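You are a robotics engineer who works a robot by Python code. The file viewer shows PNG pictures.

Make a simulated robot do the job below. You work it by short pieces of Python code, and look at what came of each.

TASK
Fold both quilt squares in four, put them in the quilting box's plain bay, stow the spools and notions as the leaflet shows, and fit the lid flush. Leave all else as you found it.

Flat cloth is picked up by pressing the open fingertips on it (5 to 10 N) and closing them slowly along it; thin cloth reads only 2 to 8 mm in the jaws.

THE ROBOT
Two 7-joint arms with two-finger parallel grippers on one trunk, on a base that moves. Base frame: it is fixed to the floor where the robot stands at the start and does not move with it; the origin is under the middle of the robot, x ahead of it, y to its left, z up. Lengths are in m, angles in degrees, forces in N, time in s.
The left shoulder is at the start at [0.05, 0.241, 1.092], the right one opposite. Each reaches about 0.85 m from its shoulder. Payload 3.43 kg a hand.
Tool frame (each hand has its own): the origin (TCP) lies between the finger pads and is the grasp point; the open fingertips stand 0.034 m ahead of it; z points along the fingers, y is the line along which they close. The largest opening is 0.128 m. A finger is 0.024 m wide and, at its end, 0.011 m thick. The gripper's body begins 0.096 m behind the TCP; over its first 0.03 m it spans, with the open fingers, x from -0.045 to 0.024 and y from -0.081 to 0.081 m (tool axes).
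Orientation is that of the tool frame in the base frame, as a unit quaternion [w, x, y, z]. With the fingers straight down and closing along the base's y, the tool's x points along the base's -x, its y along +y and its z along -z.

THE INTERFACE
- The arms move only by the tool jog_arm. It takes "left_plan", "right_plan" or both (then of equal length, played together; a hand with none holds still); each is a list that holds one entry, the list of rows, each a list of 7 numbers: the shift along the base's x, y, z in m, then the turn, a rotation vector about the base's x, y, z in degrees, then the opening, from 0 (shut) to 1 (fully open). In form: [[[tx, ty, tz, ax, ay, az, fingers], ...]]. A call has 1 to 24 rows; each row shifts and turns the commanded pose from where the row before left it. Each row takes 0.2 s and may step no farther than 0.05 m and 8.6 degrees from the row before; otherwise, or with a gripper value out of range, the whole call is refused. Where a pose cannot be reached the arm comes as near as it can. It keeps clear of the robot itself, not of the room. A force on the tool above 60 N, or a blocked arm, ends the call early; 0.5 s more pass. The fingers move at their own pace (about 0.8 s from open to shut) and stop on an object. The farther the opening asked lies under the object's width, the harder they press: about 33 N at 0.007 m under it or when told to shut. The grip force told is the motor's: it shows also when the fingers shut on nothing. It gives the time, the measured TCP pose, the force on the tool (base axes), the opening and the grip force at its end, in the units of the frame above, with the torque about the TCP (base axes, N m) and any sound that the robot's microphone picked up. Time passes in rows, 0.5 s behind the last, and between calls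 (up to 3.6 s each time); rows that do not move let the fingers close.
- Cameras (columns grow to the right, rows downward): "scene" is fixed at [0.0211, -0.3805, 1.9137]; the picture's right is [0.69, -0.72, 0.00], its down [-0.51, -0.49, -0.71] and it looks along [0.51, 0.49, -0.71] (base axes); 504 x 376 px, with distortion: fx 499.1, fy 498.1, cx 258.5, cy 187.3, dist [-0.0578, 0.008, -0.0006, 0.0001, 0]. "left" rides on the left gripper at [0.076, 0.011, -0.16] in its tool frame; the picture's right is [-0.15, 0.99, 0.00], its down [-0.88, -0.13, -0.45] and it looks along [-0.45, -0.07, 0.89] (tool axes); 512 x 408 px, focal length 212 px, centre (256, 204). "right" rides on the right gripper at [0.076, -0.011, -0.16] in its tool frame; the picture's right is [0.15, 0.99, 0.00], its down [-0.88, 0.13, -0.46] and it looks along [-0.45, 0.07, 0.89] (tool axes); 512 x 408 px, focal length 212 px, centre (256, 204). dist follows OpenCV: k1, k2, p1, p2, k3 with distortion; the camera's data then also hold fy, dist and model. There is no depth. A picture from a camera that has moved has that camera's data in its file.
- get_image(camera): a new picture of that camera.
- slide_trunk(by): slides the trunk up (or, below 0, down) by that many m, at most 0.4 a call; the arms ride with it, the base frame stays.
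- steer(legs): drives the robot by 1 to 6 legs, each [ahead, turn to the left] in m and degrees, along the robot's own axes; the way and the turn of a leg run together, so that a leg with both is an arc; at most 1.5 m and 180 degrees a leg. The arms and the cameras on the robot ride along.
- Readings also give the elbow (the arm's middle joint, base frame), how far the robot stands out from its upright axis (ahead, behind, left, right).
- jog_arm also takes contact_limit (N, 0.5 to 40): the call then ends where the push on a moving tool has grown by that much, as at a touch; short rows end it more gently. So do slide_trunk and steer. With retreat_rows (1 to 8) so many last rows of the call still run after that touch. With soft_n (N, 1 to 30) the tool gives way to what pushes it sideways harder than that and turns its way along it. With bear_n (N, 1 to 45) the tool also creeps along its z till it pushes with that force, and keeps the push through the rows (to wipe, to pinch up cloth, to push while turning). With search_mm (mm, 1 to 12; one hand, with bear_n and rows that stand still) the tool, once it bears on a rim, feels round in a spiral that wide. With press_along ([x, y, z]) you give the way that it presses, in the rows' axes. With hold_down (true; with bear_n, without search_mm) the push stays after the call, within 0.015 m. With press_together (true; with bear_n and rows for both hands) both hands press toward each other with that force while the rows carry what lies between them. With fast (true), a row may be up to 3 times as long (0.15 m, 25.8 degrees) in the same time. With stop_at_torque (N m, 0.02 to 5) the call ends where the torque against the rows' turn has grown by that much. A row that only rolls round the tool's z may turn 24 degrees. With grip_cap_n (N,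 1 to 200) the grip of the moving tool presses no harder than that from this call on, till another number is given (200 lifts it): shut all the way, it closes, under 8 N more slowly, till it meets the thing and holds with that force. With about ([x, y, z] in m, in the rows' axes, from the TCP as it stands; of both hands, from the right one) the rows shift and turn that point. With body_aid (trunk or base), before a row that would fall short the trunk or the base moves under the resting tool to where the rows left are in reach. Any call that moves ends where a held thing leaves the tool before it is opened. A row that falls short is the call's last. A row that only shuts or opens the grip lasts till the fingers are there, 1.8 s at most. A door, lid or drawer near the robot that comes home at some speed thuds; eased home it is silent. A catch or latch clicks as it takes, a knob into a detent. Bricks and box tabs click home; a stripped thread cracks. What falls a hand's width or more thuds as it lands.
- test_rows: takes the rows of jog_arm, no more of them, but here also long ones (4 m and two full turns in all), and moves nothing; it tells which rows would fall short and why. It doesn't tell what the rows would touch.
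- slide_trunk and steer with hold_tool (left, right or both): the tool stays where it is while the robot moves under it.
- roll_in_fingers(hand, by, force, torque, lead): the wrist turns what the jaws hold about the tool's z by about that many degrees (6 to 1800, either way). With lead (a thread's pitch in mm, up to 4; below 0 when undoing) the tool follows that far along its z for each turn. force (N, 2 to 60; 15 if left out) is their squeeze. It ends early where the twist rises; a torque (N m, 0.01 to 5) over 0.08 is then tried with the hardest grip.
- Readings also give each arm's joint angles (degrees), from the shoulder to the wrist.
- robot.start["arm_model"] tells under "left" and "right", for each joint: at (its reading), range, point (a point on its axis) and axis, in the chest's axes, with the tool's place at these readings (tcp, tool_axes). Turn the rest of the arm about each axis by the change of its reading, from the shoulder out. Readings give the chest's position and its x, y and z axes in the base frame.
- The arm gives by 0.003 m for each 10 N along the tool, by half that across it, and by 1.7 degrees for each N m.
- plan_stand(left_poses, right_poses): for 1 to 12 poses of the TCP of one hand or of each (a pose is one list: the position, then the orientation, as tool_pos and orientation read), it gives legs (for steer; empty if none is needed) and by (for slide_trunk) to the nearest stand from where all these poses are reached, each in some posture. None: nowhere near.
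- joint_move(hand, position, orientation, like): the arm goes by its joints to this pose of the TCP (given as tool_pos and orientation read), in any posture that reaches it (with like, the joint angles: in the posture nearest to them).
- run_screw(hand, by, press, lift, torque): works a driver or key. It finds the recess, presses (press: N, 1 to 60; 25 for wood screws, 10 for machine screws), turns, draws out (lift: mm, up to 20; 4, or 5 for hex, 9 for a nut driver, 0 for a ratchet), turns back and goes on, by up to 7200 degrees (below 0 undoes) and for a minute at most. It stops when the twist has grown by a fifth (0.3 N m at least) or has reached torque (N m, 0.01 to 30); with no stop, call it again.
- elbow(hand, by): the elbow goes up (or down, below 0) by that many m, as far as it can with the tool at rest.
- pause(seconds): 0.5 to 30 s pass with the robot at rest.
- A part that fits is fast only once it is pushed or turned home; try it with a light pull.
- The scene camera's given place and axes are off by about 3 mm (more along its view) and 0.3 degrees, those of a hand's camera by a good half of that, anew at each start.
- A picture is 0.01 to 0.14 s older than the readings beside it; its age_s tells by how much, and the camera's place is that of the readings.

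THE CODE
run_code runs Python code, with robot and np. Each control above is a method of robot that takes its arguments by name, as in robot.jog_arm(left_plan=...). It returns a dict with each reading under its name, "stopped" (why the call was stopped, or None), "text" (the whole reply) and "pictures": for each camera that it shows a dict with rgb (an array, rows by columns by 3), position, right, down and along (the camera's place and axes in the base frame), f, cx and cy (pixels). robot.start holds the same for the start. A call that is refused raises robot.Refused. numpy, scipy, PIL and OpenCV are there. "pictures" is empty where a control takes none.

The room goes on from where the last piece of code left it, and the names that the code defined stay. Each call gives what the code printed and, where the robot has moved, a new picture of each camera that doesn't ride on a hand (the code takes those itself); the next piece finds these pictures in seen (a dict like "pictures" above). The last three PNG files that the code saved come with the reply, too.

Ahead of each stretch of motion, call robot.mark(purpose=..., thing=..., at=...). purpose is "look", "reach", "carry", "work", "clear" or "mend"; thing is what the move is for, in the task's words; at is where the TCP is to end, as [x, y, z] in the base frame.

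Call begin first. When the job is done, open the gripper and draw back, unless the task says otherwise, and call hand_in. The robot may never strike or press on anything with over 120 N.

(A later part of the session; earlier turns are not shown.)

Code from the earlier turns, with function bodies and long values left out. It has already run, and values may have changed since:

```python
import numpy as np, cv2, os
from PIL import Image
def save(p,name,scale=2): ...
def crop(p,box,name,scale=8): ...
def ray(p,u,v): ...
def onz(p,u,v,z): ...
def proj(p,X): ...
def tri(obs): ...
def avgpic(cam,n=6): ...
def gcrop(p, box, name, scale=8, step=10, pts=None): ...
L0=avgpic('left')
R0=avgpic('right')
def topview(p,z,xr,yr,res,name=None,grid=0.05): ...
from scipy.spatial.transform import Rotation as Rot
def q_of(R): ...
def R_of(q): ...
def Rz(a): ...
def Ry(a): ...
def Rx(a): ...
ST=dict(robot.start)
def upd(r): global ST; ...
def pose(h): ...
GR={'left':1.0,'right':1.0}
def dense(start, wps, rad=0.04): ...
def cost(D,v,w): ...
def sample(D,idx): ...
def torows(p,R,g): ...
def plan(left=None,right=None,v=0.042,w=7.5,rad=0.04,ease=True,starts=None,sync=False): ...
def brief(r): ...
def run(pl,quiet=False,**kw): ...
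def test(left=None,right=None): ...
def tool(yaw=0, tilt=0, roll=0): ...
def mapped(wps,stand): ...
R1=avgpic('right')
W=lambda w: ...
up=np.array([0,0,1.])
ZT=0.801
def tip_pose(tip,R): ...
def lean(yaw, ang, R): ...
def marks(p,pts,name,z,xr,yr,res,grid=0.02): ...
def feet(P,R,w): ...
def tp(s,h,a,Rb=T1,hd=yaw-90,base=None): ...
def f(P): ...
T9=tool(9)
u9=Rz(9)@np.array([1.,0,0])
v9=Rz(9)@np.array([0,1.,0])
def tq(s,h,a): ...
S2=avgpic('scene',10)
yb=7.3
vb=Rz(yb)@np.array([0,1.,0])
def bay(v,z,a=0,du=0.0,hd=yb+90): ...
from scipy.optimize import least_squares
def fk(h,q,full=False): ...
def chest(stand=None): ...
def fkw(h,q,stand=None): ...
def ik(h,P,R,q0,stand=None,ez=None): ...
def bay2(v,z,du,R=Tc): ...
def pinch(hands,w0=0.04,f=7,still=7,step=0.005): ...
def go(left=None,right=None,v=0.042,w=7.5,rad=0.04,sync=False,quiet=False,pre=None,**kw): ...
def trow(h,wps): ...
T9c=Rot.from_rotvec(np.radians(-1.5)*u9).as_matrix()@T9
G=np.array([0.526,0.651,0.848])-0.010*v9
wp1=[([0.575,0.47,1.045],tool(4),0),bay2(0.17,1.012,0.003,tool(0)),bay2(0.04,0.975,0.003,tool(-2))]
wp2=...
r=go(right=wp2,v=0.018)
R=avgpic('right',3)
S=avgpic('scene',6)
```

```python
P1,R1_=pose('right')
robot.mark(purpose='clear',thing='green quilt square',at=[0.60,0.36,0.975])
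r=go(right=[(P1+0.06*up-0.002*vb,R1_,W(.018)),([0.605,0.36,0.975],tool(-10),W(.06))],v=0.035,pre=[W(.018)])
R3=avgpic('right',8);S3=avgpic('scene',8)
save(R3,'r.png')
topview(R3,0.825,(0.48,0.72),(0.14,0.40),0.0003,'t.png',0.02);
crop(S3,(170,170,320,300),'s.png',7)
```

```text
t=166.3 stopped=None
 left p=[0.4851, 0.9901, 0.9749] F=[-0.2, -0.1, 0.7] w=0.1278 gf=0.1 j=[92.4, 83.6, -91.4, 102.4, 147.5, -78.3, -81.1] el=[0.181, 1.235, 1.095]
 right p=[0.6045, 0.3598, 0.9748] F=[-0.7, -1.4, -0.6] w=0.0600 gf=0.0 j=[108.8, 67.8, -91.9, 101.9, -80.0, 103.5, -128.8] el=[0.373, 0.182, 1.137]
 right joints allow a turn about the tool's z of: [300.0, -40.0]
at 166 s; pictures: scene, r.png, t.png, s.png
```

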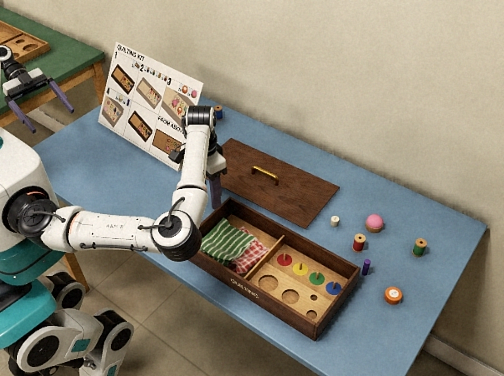

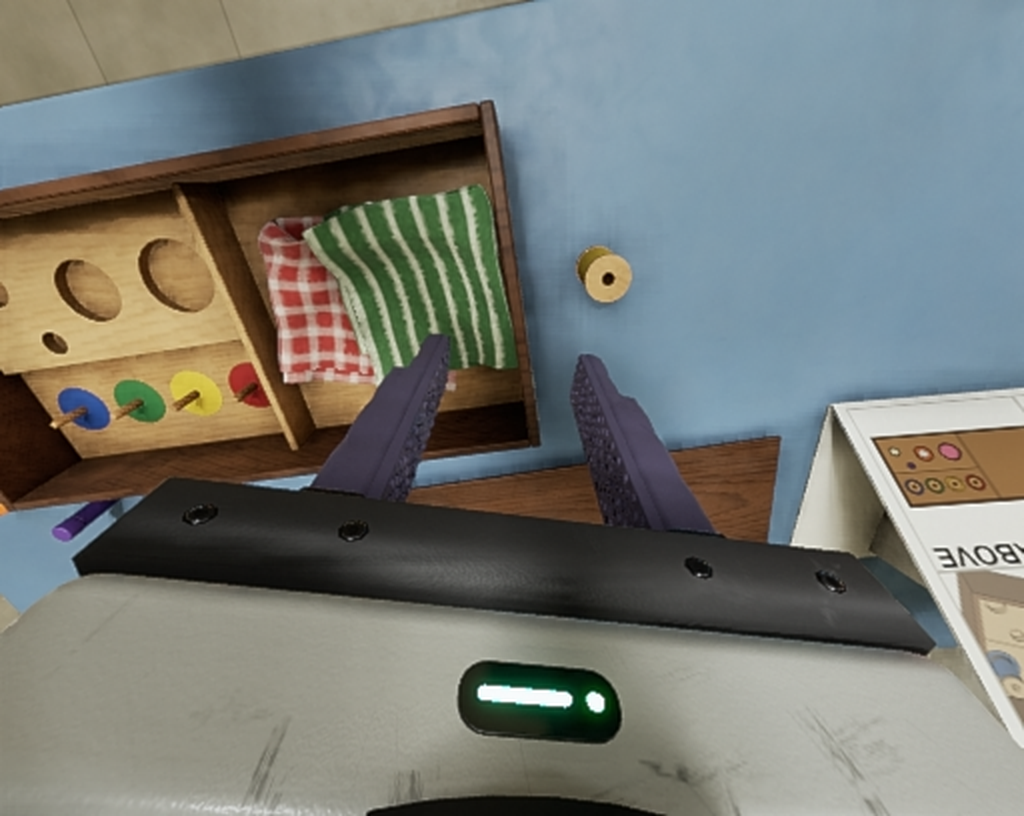

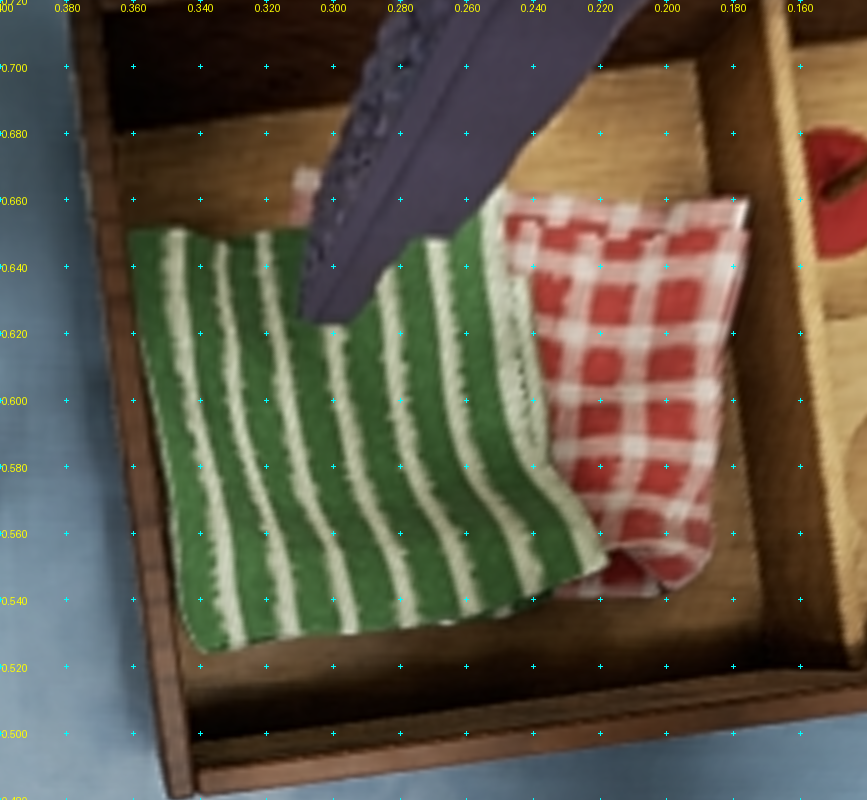

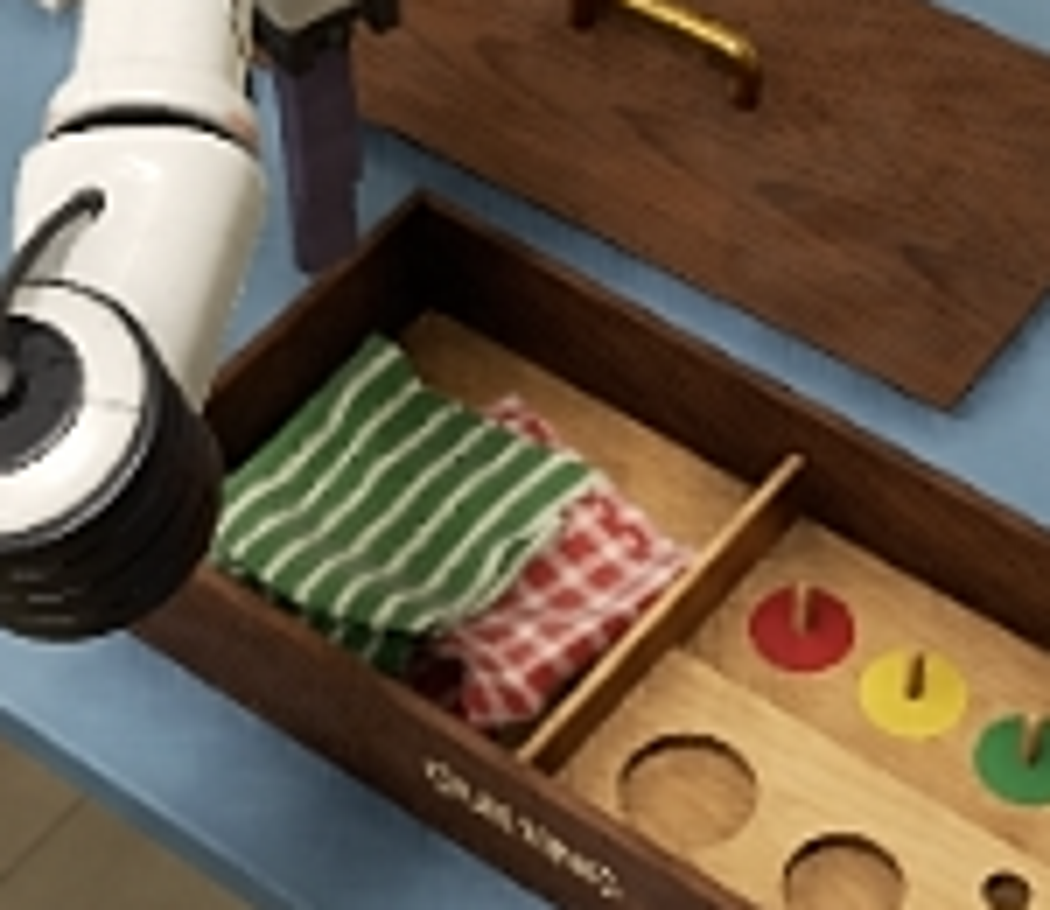

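```python
gcrop(R3,(0,85,165,260),'r.png',7)
gcrop(R0,(272,190,360,268),'r0.png',12,step=5)
gcrop(S2,(255,230,365,325),'s.png',11,step=5)
```

```text
at 166 s; pictures: r.png, r0.png, s.png
```

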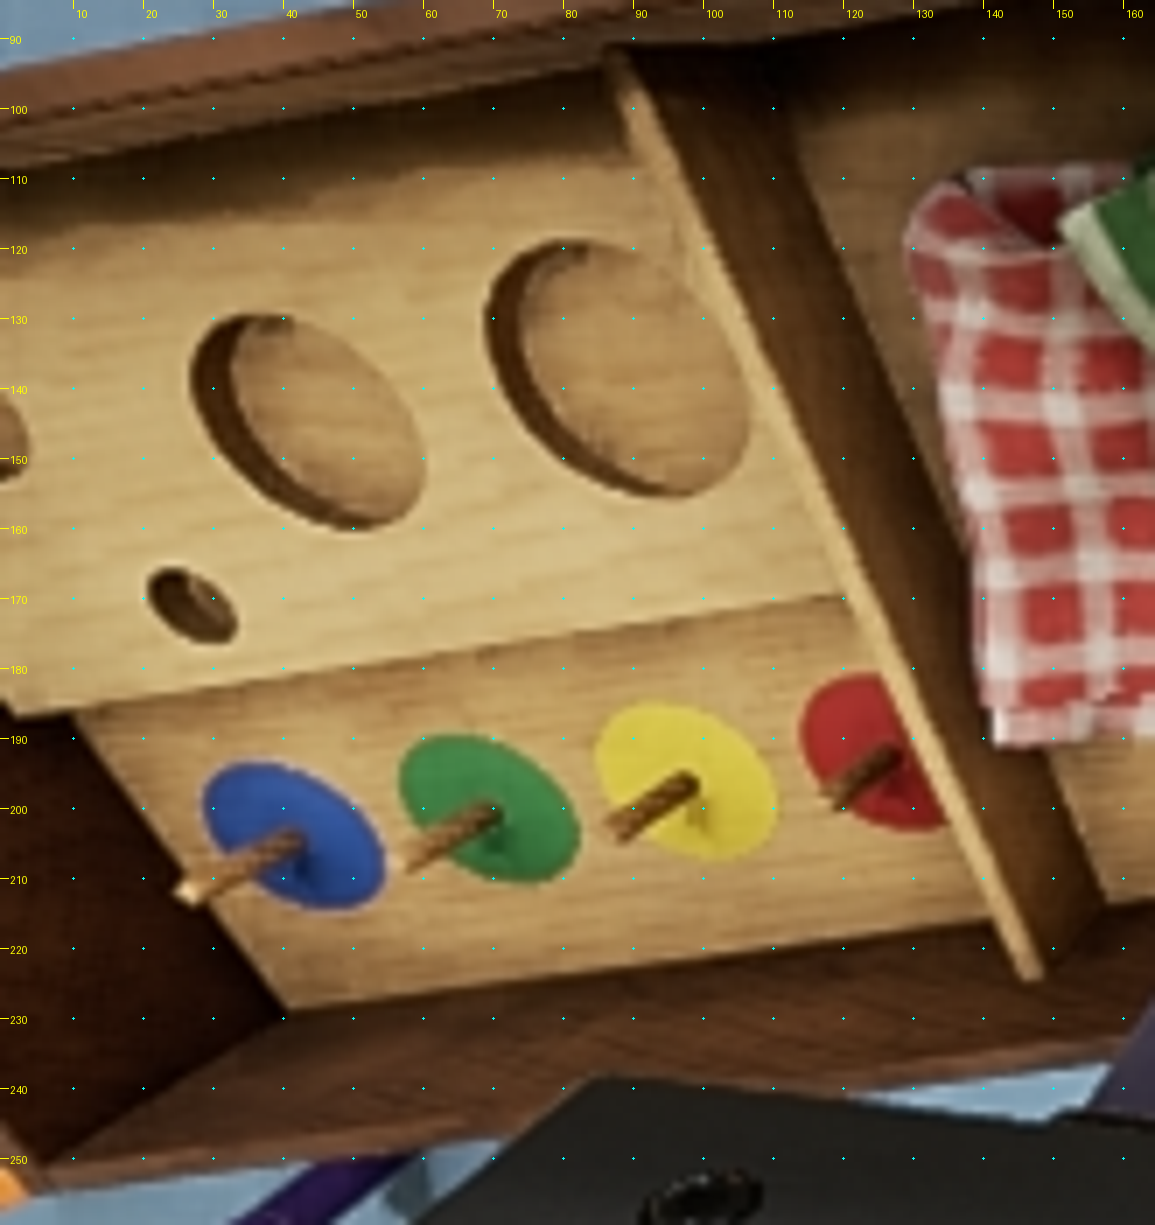

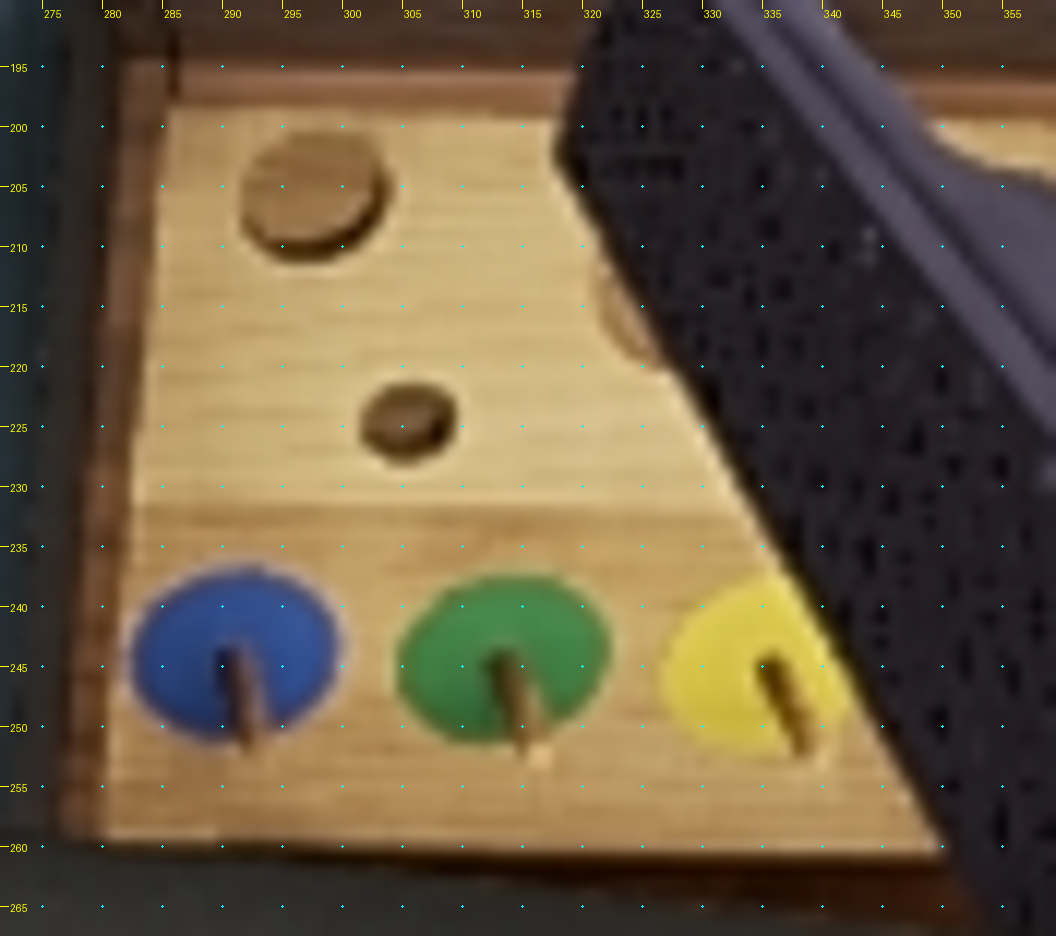

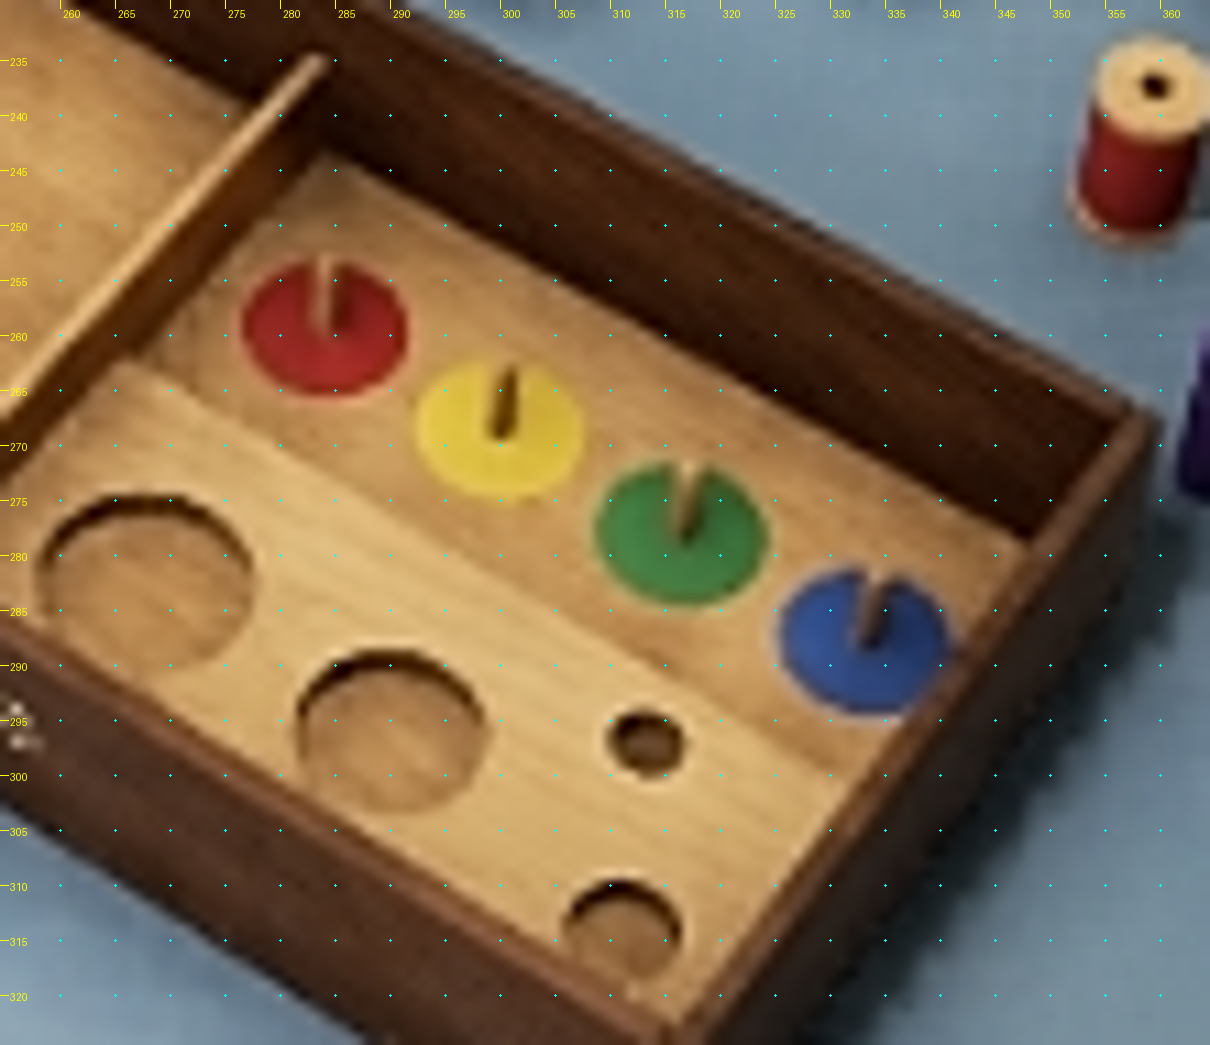

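```python
from scipy.ndimage import map_coordinates, gaussian_filter
np.set_printoptions(precision=4,suppress=True,linewidth=160)
def projN(p,X): return np.array([proj(p,x) for x in X])
def circ(c,r,ang): return np.array(c)[None]+r*np.stack([np.cos(ang),np.sin(ang),0*ang],1)
def edges(p,c,r,ang,win=2.0,mask=None,mode='grad'):
    im=np.asarray(p['rgb'],float); q=projN(p,circ(c,r,ang)); q2=projN(p,circ(c,r,ang+0.01))
    t=q2-q; t/=np.linalg.norm(t,axis=1)[:,None]; n=np.stack([t[:,1],-t[:,0]],1)
    s=np.arange(-win,win+.01,0.1); out=[]
    for qi,ni in zip(q,n):
        if not(2<qi[0]<im.shape[1]-3 and 2<qi[1]<im.shape[0]-3): continue
        f=lambda d: np.stack([map_coordinates(im[...,k],[qi[1]+ni[1]*(s+d),qi[0]+ni[0]*(s+d)],order=1) for k in range(3)],1)
        g=np.linalg.norm(f(0.6)-f(-0.6),axis=1); k=g.argmax()
        if k in(0,len(s)-1) or g[k]<12: continue
        w=np.clip(g-0.7*g[k],0,None); w[np.abs(s-s[k])>0.9]=0
        out.append(qi+ni*(w@s/w.sum()))
    return np.array(out)
def fitc(views,c,r,fixz=False,fixr=False,win=2.0,it=3,show=True):
    # views: list of (pic, (a0,a1) degrees or None)
    c=np.array(c,float)
    for k in range(it):
        E=[(p,edges(p,c,r,np.radians(np.linspace(*(a or (0,355)),48)),win=win if k<it-1 else min(win,1.3))) for p,a in views]
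        RS=[(p,[ray(p,*e) for e in Es]) for p,Es in E]
        def res(x):
            z=c[2] if fixz else x[2]; rr=r if fixr else x[3]; e=[]
            for p,rs in RS:
                for o,d in rs:
                    t=(z-o[2])/d[2]; X=o+d*t
                    e.append((np.linalg.norm(X[:2]-x[:2])-rr)*p['f']/t)
            return np.array(e+[(x[2]-c[2])*1e-3,(x[3]-r)*1e-3])
        s=least_squares(res,[*c,r],loss='cauchy',f_scale=0.3,x_scale=1e-3)
        c=np.array([s.x[0],s.x[1],c[2] if fixz else s.x[2]]); r=r if fixr else s.x[3]
    if show: print(c,round(r,4),'n',[len(e) for p,e in E],'mad px %.2f'%np.median(np.abs(s.fun)))
    return c,r
g0={'red':(0.6671,0.1439),'yel':(0.6737,0.0919),'grn':(0.6806,0.04),'blu':(0.6872,-0.0112)}
for n in ('yel','grn','blu'):
    print(n)
    for nm,p in (('S',S2),('R0',R0),('R3',R3)):
        print('  ',nm,end=' '); fitc([(p,None)],[*g0[n],0.81],0.0205,fixz=True,win=3)
    print('   R0+R3',end=' '); fitc([(R0,None),(R3,None)],[*g0[n],0.81],0.0205,win=3)
print('red'); fitc([(S2,None)],[*g0['red'],0.81],0.0205,fixz=True,win=3)
print('peg top blue',tri([(R3,26.3,212),(R0,293,252.3),(S2,334.2,281)]))
print('floor corner fr',onz(R3,40.5,229,0.809),onz(R0,280,259.6,0.809))
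print('w3',tri([(R3,27,171),(R0,305.5,224.6),(S2,313.3,297)]))
print('w2',tri([(R3,43.6,144.7),(L0,185.7,250),(S2,290,296)]))
print('w1',tri([(R3,88,137),(L0,214,244),(S2,267.6,282.3)]))
print('div far top',tri([(R3,147,224),(S2,283.5,234.8)]))
print('yellow spool top',tri([(R3,304,139),(R1,143,90.5),(L0,355,237.7)]))
```

```text
yel
   S [0.6735 0.0918 0.81  ] 0.0207 n [46] mad px 0.10
   R0 [0.6736 0.0879 0.81  ] 0.0205 n [35] mad px 0.14
   R3 [0.6751 0.0898 0.81  ] 0.0208 n [46] mad px 0.10
   R0+R3 [0.6754 0.089  0.8089] 0.0208 n [38, 47] mad px 0.14
grn
   S [0.6801 0.0399 0.81  ] 0.0207 n [48] mad px 0.09
   R0 [0.6803 0.0368 0.81  ] 0.0204 n [48] mad px 0.11
   R3 [0.6815 0.0388 0.81  ] 0.0204 n [47] mad px 0.08
   R0+R3 [0.6819 0.0375 0.8085] 0.0205 n [48, 48] mad px 0.12
blu
   S [ 0.6864 -0.0111  0.81  ] 0.0204 n [45] mad px 0.10
   R0 [ 0.6868 -0.0146  0.81  ] 0.0203 n [47] mad px 0.10
   R3 [ 0.688  -0.0123  0.81  ] 0.0204 n [47] mad px 0.06
   R0+R3 [ 0.6885 -0.0142  0.8083] 0.0204 n [47, 48] mad px 0.11
red
[0.6667 0.1431 0.81  ] 0.0208 n [48] mad px 0.08
peg top blue (array([ 0.6877, -0.012 ,  0.8378]), [0.0001, 0.0023, 0.0023])
floor corner fr [ 0.7394 -0.0408  0.809 ] [ 0.7366 -0.0306  0.809 ]
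w3 (array([0.6248, 0.0036, 0.8186]), [0.0009, 0.0018, 0.0019])
w2 (array([0.5844, 0.0483, 0.8196]), [0.0021, 0.0031, 0.0017])
w1 (array([0.5753, 0.118 , 0.8205]), [0.0018, 0.0026, 0.0015])
div far top (array([0.7071, 0.1829, 0.8481]), [0.0006, 0.0006])
yellow spool top (array([0.5818, 0.4216, 0.8465]), [0.0013, 0.0011, 0.0007])
at 166 s; pictures: none, as the robot has not moved
```

```python
PEG={'red':np.array([0.6685,0.1408]),'yel':np.array([0.6752,0.0893]),'grn':np.array([0.6818,0.0378]),'blu':np.array([0.6884,-0.0137])}
Tu=tool(yb-90)
ys=np.array([0.5818,0.4216,0.848])
test(right=[(ys+0.06*up,Tu,W(.06)),(ys,Tu,W(.06)),(ys+0.1*up,Tu,0),([*PEG['yel'],0.95],Tu,0),([*PEG['yel'],0.856],Tu,0)])
robot.mark(purpose='reach',thing='yellow spool',at=list(ys))
r=go(right=[(ys+0.085*up,tool(-70),W(.06)),(ys+0.055*up,Tu,W(.06))])
R4=avgpic('right',6)
cy_,ry_=fitc([(R4,None),(R3,None)],[0.5818,0.4216,0.8465],0.0165)
fitc([(R4,None),(R3,None)],cy_,0.0045,win=1.5)
gcrop(R4,(200,110,320,230),'r.png',8,pts=projN(R4,circ(cy_,ry_,np.radians(np.arange(0,360,30)))))
```

```text
every row is in reach
t=168.9 stopped=None
 left p=[0.4851, 0.9901, 0.9749] F=[-0.3, -0.6, 1.6] w=0.1278 gf=0.1 j=[92.3, 83.6, -91.4, 102.4, 147.4, -78.3, -81.2] el=[0.181, 1.235, 1.096]
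 right p=[0.5823, 0.4223, 0.9024] F=[0.3, 0.2, 2.0] w=0.0600 gf=0.1 j=[105.0, 64.7, -99.7, 112.9, -82.9, 91.1, -42.8] el=[0.389, 0.192, 1.13]
 right joints allow a turn about the tool's z of: [210.0, -120.0]
[0.5817 0.4223 0.846 ] 0.0153 n [48, 48] mad px 0.22
[0.5818 0.4221 0.8466] 0.0041 n [48, 48] mad px 0.17
at 169 s; pictures: scene, r.png
```

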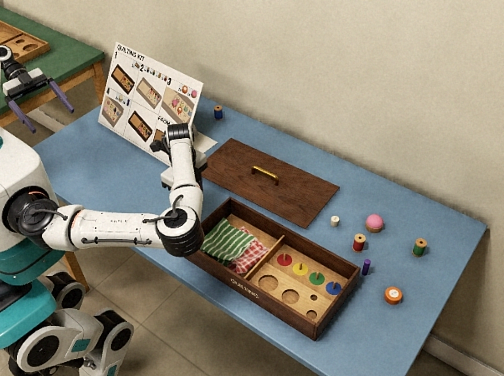

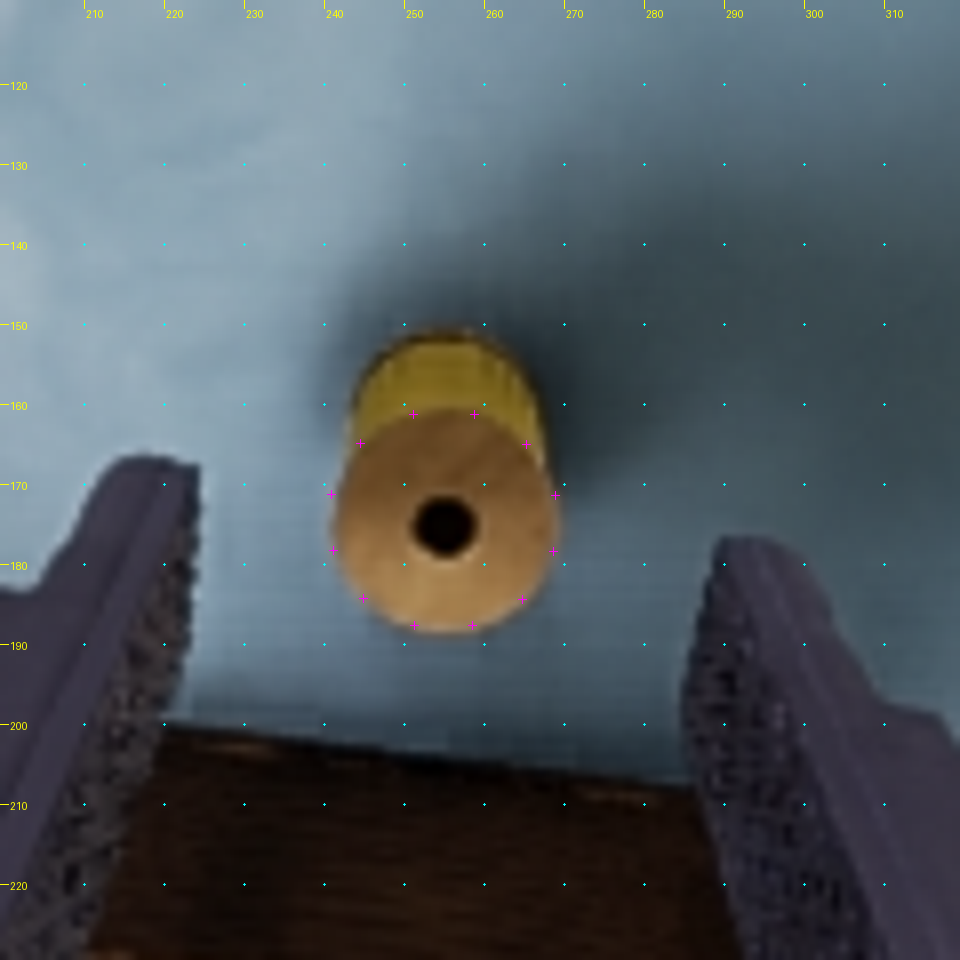

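```python
def grip(h,cap=15):
    r=run({h:[[0,0,0,0,0,0,0]]},grip_cap_n=cap,quiet=True)
    print('grip',r[h+'_gripper_width'],r[h+'_grasp_force'],r[h+'_force'],r['stopped']); return r
def totool(h,X):
    p,R=pose(h); return R.T@(np.array(X)-p)
ys=np.array([0.5818,0.4221,0.848])
r=go(right=[(ys,Tu,W(.045))],v=0.03,quiet=True)
r=grip('right')
Rg=avgpic('right',5)
ch,_=fitc([(Rg,None)],[*ys[:2],0.8465],0.0042,fixz=True,win=2.5)
hold=totool('right',ch); print('in hand',hold)
gcrop(Rg,(210,150,310,250),'r0.png',8,pts=projN(Rg,circ(ch,0.0155,np.radians(np.arange(0,360,30)))))
robot.mark(purpose='carry',thing='yellow spool',at=[*PEG['yel'],0.857])
hov=np.array([*PEG['yel'],0.895])
r=go(right=[(ys+0.095*up,Tu,0),([0.655,0.16,0.945],Tu,0),(hov+0.025*up,Tu,0),(hov,Tu,0)])
R5=avgpic('right',6)
save(R5,'r.png')
```

```text
grip 0.0282 12.5 [0.2, -0.2, 2.4] None
[0.5816 0.4214 0.8465] 0.0043 n [48] mad px 0.07
in hand [-0.0002 -0.0001  0.0024]
t=174.4 stopped=None
 left p=[0.4851, 0.9902, 0.9749] F=[-0.2, -1.5, 1.0] w=0.1278 gf=0.1 j=[92.4, 83.6, -91.4, 102.4, 147.5, -78.3, -81.1] el=[0.181, 1.235, 1.095]
 right p=[0.6749, 0.0889, 0.8944] F=[-0.3, 0.2, 0.7] w=0.0282 gf=12.9 j=[100.3, 64.3, -100.7, 41.6, -85.8, 92.4, -114.0] el=[0.393, 0.193, 1.117]
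 right joints allow a turn about the tool's z of: [280.0, -50.0]
at 174 s; pictures: scene, r0.png, r.png
```

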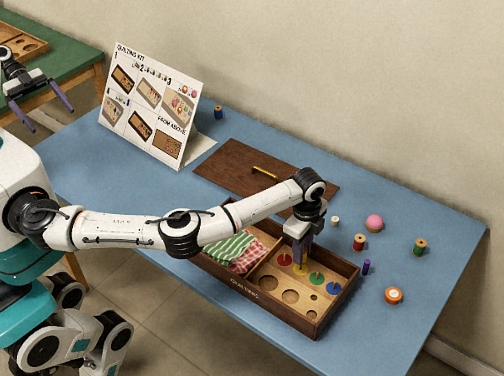

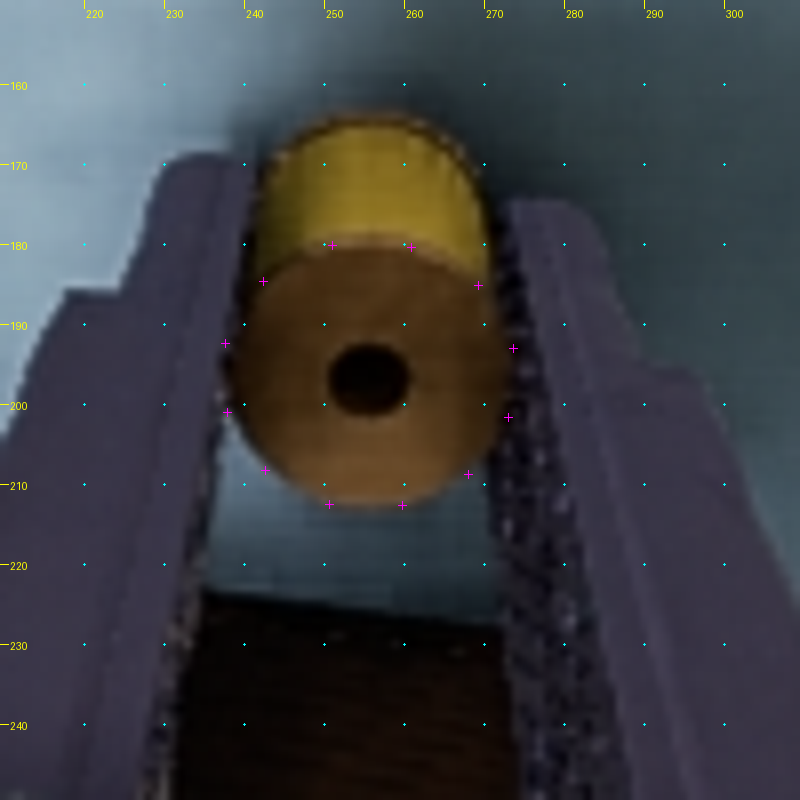

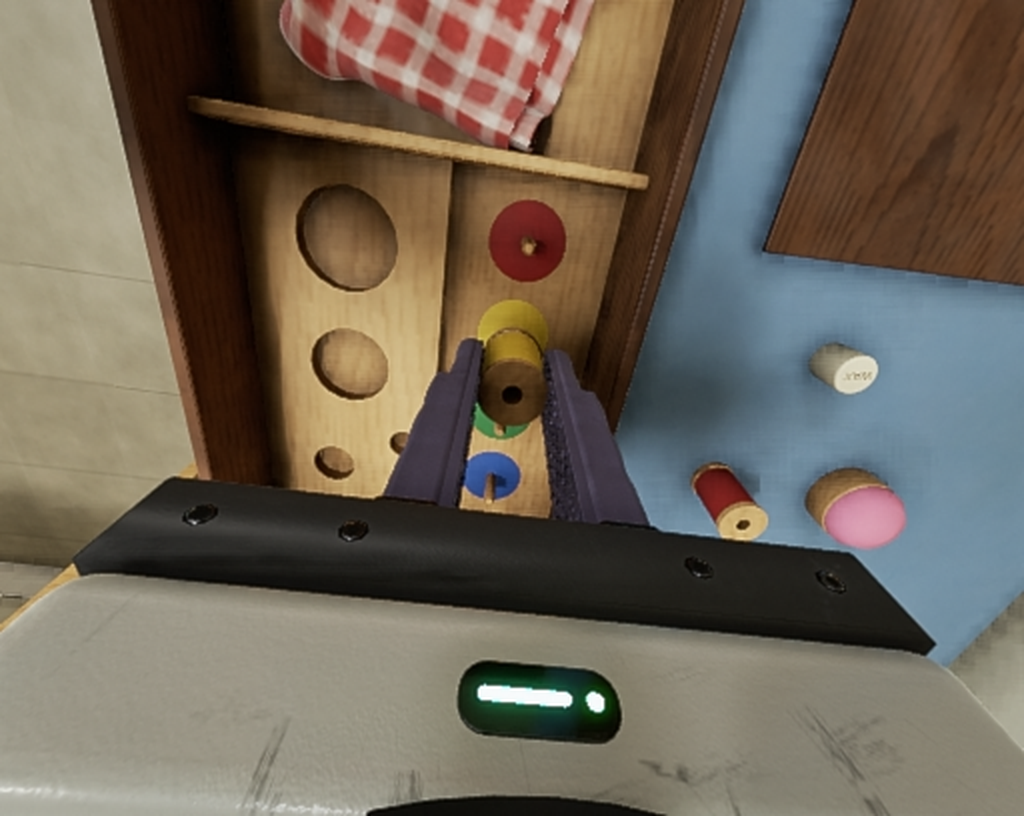

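```python
ZF=0.8088
cr,_=fitc([(R5,None)],[*PEG['red'],ZF],0.0205,fixz=True)
cb,_=fitc([(R5,None)],[*PEG['blu'],ZF],0.0205,fixz=True)
cy5,_=fitc([(R5,(10,185))],[*PEG['yel'],ZF],0.0205,fixz=True,fixr=True)
print('interp yellow',cr+(cb-cr)/3)
fitc([(R5,None),(R3,None),(R0,None)],[*PEG['blu'],ZF],0.0205)
p,Rr=pose('right'); hh=p+Rr@hold
chh,_=fitc([(R5,None)],hh,0.0042,fixz=True,win=2.5); print('expected',hh, 'axis',Rr[:,2])
print('bottom centre',chh+Rr[:,2]*0.0455)
for n,g,rr in (('w1',(0.5753,0.118),0.0275),('w2',(0.5844,0.0483),0.0235)):
    print(n); fitc([(R5,None),(R3,None)],[*g,0.82],rr,win=2.5)
gcrop(R5,(215,90,305,260),'r.png',7,pts=np.vstack([projN(R5,circ(cy5,0.0205,np.radians(np.arange(0,360,30)))),projN(R5,circ(chh+Rr[:,2]*0.0455,0.0155,np.radians(np.arange(0,200,20))))]))
```

```text
[0.6688 0.141  0.8088] 0.0208 n [48] mad px 0.06
[ 0.6883 -0.0135  0.8088] 0.0205 n [41] mad px 0.08
[0.6751 0.0898 0.8088] 0.0205 n [48] mad px 0.11
interp yellow [0.6753 0.0895 0.8088]
[ 0.6884 -0.014   0.8083] 0.0205 n [43, 47, 47] mad px 0.12
[0.6749 0.0886 0.892 ] 0.0043 n [48] mad px 0.08
expected [0.6749 0.0887 0.892 ] axis [ 0.0011  0.0043 -1.    ]
bottom centre [0.675  0.0888 0.8465]
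w1
[0.5783 0.1176 0.819 ] 0.0259 n [48, 46] mad px 0.09
w2
[0.5872 0.0486 0.8191] 0.0223 n [48, 48] mad px 0.08
at 174 s; pictures: r.png
```

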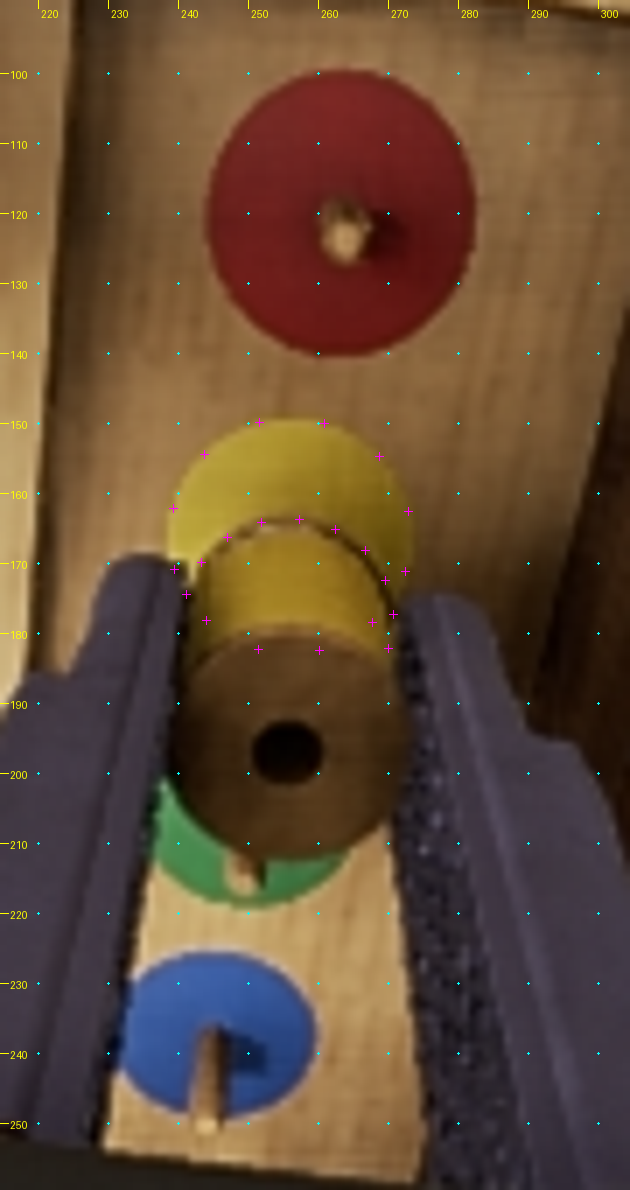

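```python
def lower(h,dxy,ztarget,limit=6,step=0.005):
    p,_=pose(h); dz=ztarget-p[2]; n=int(np.ceil(abs(dz)/step))
    rows=[[dxy[0] if i==0 else 0,dxy[1] if i==0 else 0,dz/n,0,0,0,GR[h]] for i in range(n)]
    return run({h:[[float(x) for x in r_] for r_ in rows]},contact_limit=limit)
r=lower('right',(0.0002,0.0006),0.8555)
R6=avgpic('right',3); save(R6,'r.png')
```

```text
t=176.3 stopped=None
 left p=[0.4849, 0.9904, 0.975] F=[-0.2, -1.4, 1.4] w=0.1278 gf=0.0 j=[92.4, 83.6, -91.4, 102.4, 147.5, -78.3, -81.1] el=[0.181, 1.235, 1.095]
 right p=[0.6753, 0.0891, 0.8569] F=[0.8, -1.4, 6.6] w=0.0282 gf=12.9 j=[95.0, 64.6, -100.4, 42.0, -83.9, 87.7, -113.8] el=[0.394, 0.193, 1.103]
 right joints allow a turn about the tool's z of: [280.0, -60.0]
at 176 s; pictures: scene, r.png
```

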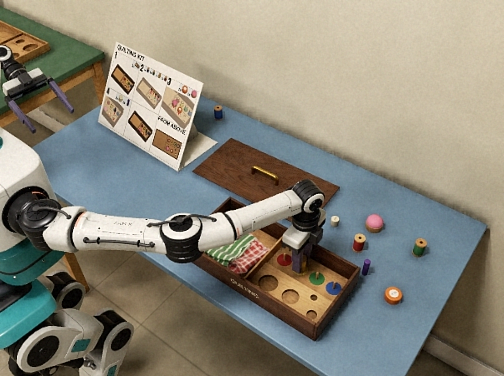

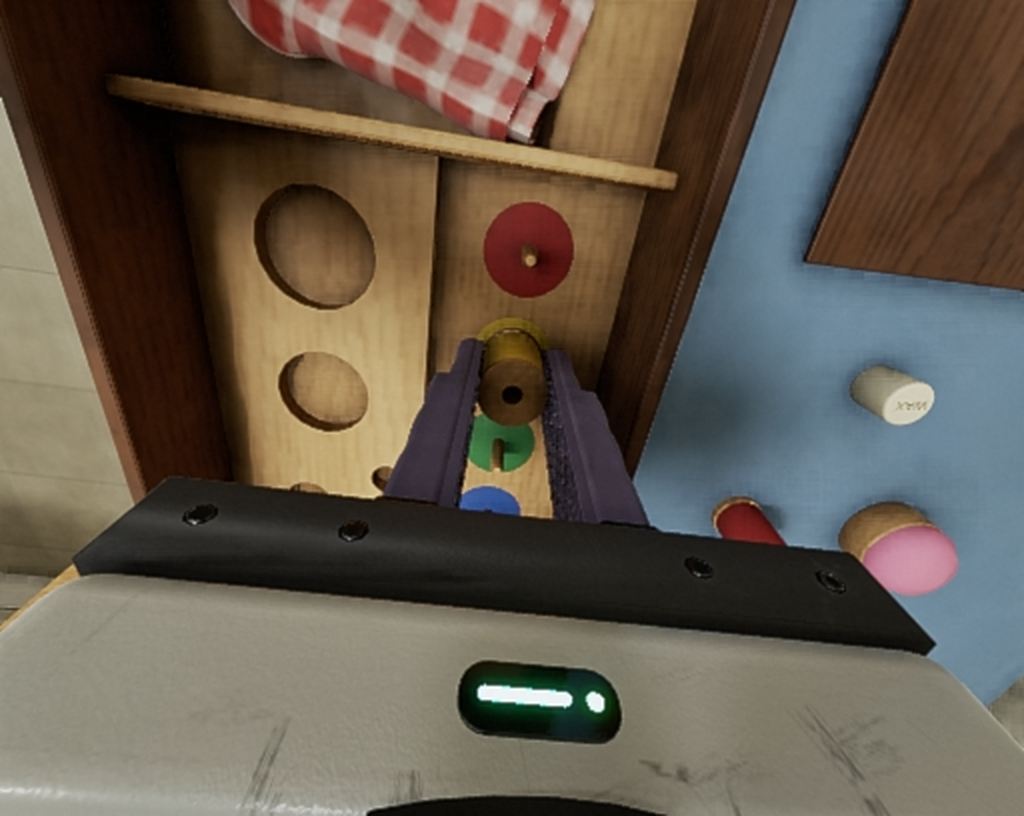

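```python
# leaflet plane from bottom edge + right camera views
gcrop(R3,(370,190,512,380),'r.png',6)
gcrop(S2,(170,70,240,180),'s.png',10)
n7=Rz(7.2)@np.array([1.,0,0]); e0=np.array([0.4305,0.3371,0])
def ask(left=None,right=None):
    a={}
    if left: a['left_poses']=[[*map(float,p),*map(float,q_of(R))] for p,R in left]
    if right: a['right_poses']=[[*map(float,p),*map(float,q_of(R))] for p,R in right]
    t=robot.plan_stand(**a)
    if t.get('legs') is None: print(t['text']); return
    x,y,h=ST['robot x, y, heading']
    for d,tn in t['legs']:
        h+=tn; x+=d*np.cos(np.radians(h)); y+=d*np.sin(np.radians(h))
    print('stand %.3f %.3f %.0f by %s  d=%.3f'%(x,y,h,t['by'],(e0-[x,y,0])@n7))
for X in (0.9,0.95,1.0,1.03,1.06,1.09,1.12):
    print(X,end=' '); ask(left=[([X,0.45,0.85],tool(0))])
for X in (0.85,0.88,0.91,0.94,0.97,1.0):
    print('both',X,end=' '); ask(left=[([X-0.03,0.44,0.85],tool(7))],right=[([X+0.03,-0.04,0.85],tool(7))])
```

```text
0.9 stand 0.221 0.615 -84 by -0.1  d=0.173
0.95 stand 0.229 0.541 -84 by -0.1  d=0.174
1.0 stand 0.237 0.466 -84 by -0.1  d=0.176
1.03 stand 0.237 0.466 -84 by -0.1  d=0.176
1.06 legs: None
by: None
1.09 legs: None
by: None
1.12 legs: None
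by: None
both 0.85 stand 0.269 0.168 6 by 0.0  d=0.182
both 0.88 stand 0.269 0.168 6 by 0.0  d=0.182
both 0.91 legs: None
by: None
both 0.94 legs: None
by: None
both 0.97 legs: None
by: None
both 1.0 legs: None
by: None
at 176 s; pictures: scene, r.png, s.png
```

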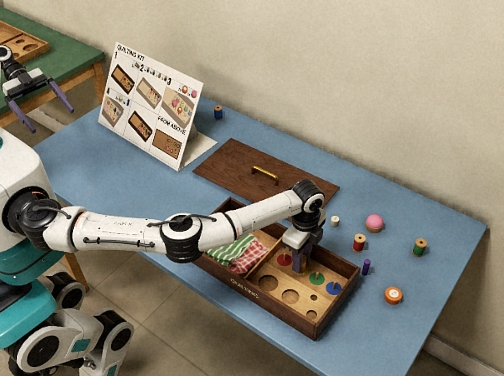

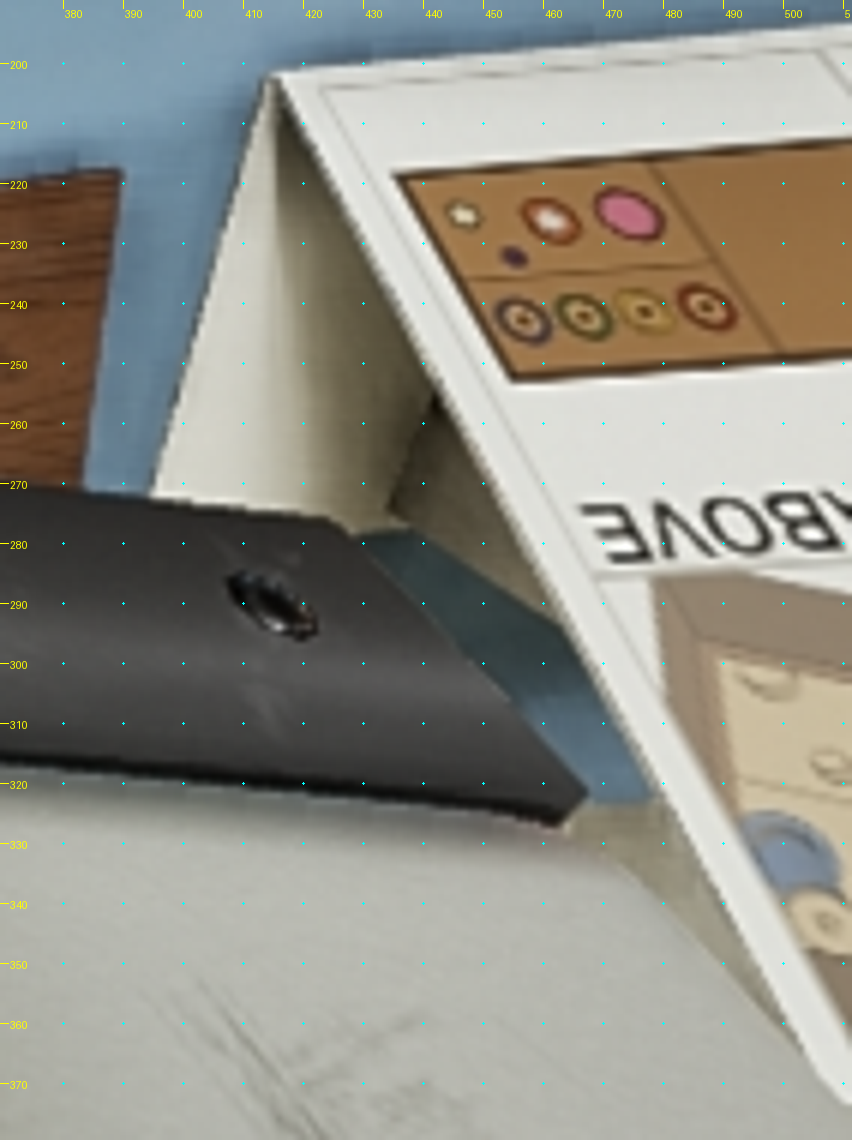

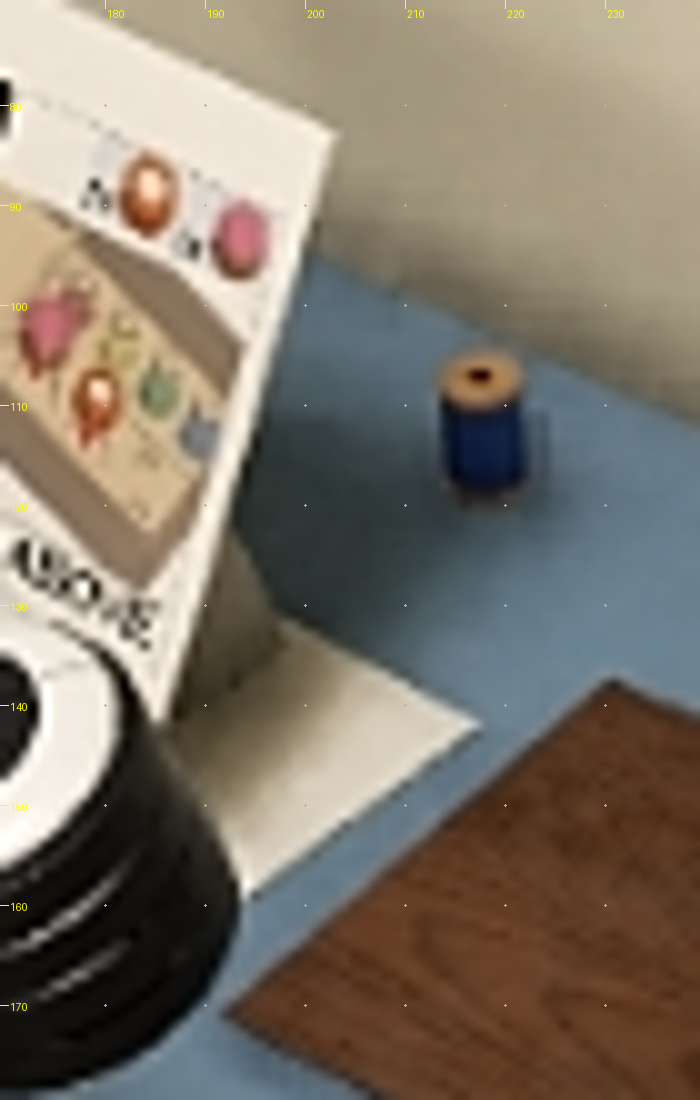

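```python
off=np.array([0.0026,-0.005,0])
print('far edge',onz(S2,201,94.5,ZT)+off,onz(S2,240,112.5,ZT)+off,onz(S2,487,226,ZT))
cS,_=fitc([(S2,None)],[0.989,0.7566,0.8465],0.0155,fixz=True,fixr=True)
BLU=cS+off; print(BLU)
t7=Rz(7.2)@np.array([0,1.,0])
WALL=(onz(S2,240,112.5,ZT)+off)@n7; print('spool to far edge',WALL-BLU@n7,'from near edge',(BLU-e0)@n7)
LA=np.array([0.700,0.633,0.803]); LB=np.array([0.843,0.644,1.068]); LV=np.array([-0.075,0.997,0])*0.42
def d_leaf(X):
    a=LB-LA; X=np.atleast_2d(X)-LA
    s=np.clip(X@a/(a@a),0,1); t=np.clip(X@LV/(LV@LV),0,1)
    return np.linalg.norm(X-s[:,None]*a-t[:,None]*LV,axis=1)
def hand_pts(P,R,h,w=0.05):
    pts=[[x,y,z] for x in (-0.045,0.024) for y in np.linspace(-0.081,0.081,7) for z in (-0.096,-0.126)]
    pts+=[[x,y,-0.165] for x in (-0.045,0.024) for y in (-0.065,0,0.065)]
    sy=0.011 if h=='left' else -0.011
    pts+=[[0.082+a,sy+b,-0.17+c] for a in (-.028,.028) for b in (-.025,.025) for c in (-.028,.028)]
    pts+=[[x,s*(w/2+t),z] for x in (-.012,.012) for s in (1,-1) for z,t in ((0.034,.011),(0.0,.016),(-0.05,.022))]
    return np.array(pts)@R.T+P
def clear(h,P,R,pts,w=0.05):
    sh,el,wr=pts[1],pts[3],pts[5]
    s=np.linspace(0,1,12)[:,None]
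    arm=[(sh+(el-sh)*s,0.045),(el[None],0.062),(el+(wr-el)*s,0.038),(wr[None],0.056),(wr+(P-R[:,2]*0.16-wr)*s,0.04),(hand_pts(P,R,h,w),0)]
    return min(d_leaf(X).min()-r for X,r in arm),min((WALL-X@n7).min()-r for X,r in arm)
def stand_at(d,vv_,hd,z): 
    c=e0-d*n7+vv_*t7; return (c[0],c[1],hd,z)
def tl(psi,th,flip=False): return tool(psi,th)@(Rz(180) if flip else np.eye(3))
vB=(BLU-e0)@t7
res=[]
for th in (20,25,30,35,40,45):
  for psr in (40,50,60,70,80,90):
    R=tl(7.2+psr,th,True); P=BLU-up*0.018-R[:,2]*0.016
    wr=P-R[:,2]*0.236
    for hd in (-60,-70,-83):
      for dv in np.arange(-0.6,-0.09,0.03):
        st=stand_at(0.195,vB+dv,hd,1.05); c,C=chest(st); sh=c+C@[0.05,0.2412,0]
        D=np.linalg.norm(wr-sh)
        if not 0.56<D<0.598: continue
        el=(sh+wr)/2+np.array([0,0,0.0])
        cl,cw=clear('left',P,R,[None,sh,None,el,None,wr])
        res.append((th,psr,hd,round(dv,2),round(D,3),round(cl,3),round(cw,3)))
for th in (20,25,30,35,40,45):
    rr=sorted([x for x in res if x[0]==th],key=lambda x:-min(x[5],x[6]+0.015))[:3]; print(rr)
```

```text
far edge [1.0447 0.9077 0.801 ] [1.0672 0.7139 0.801 ] [ 1.179  -0.2069  0.801 ]
[0.9874 0.7541 0.8465] 0.0155 n [41] mad px 0.27
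[0.99   0.7491 0.8465]
spool to far edge 0.07216233662690175 from near edge 0.6067500575786184
[(20, 70, -60, np.float64(-0.39), np.float64(0.592), np.float64(0.016), np.float64(0.001)), (20, 70, -70, np.float64(-0.36), np.float64(0.593), np.float64(0.019), np.float64(0.001)), (20, 70, -83, np.float64(-0.3), np.float64(0.596), np.float64(0.017), np.float64(0.001))]
[(25, 60, -70, np.float64(-0.42), np.float64(0.597), np.float64(0.026), np.float64(0.015)), (25, 60, -60, np.float64(-0.45), np.float64(0.594), np.float64(0.024), np.float64(0.015)), (25, 60, -70, np.float64(-0.39), np.float64(0.582), np.float64(0.023), np.float64(0.015))]
[(30, 60, -60, np.float64(-0.48), np.float64(0.593), np.float64(0.038), np.float64(0.02)), (30, 60, -70, np.float64(-0.45), np.float64(0.596), np.float64(0.039), np.float64(0.02)), (30, 60, -70, np.float64(-0.42), np.float64(0.58), np.float64(0.036), np.float64(0.02))]
[(35, 60, -60, np.float64(-0.51), np.float64(0.593), np.float64(0.045), np.float64(0.024)), (35, 60, -60, np.float64(-0.48), np.float64(0.577), np.float64(0.045), np.float64(0.024)), (35, 60, -60, np.float64(-0.45), np.float64(0.561), np.float64(0.045), np.float64(0.024))]
[(40, 60, -60, np.float64(-0.54), np.float64(0.595), np.float64(0.05), np.float64(0.029)), (40, 60, -60, np.float64(-0.51), np.float64(0.578), np.float64(0.05), np.float64(0.029)), (40, 60, -60, np.float64(-0.48), np.float64(0.562), np.float64(0.05), np.float64(0.029))]
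[(45, 60, -60, np.float64(-0.54), np.float64(0.581), np.float64(0.058), np.float64(0.03)), (45, 60, -60, np.float64(-0.51), np.float64(0.565), np.float64(0.058), np.float64(0.03)), (45, 60, -70, np.float64(-0.51), np.float64(0.585), np.float64(0.058), np.float64(0.03))]
at 176 s; pictures: none, as the robot has not moved
```

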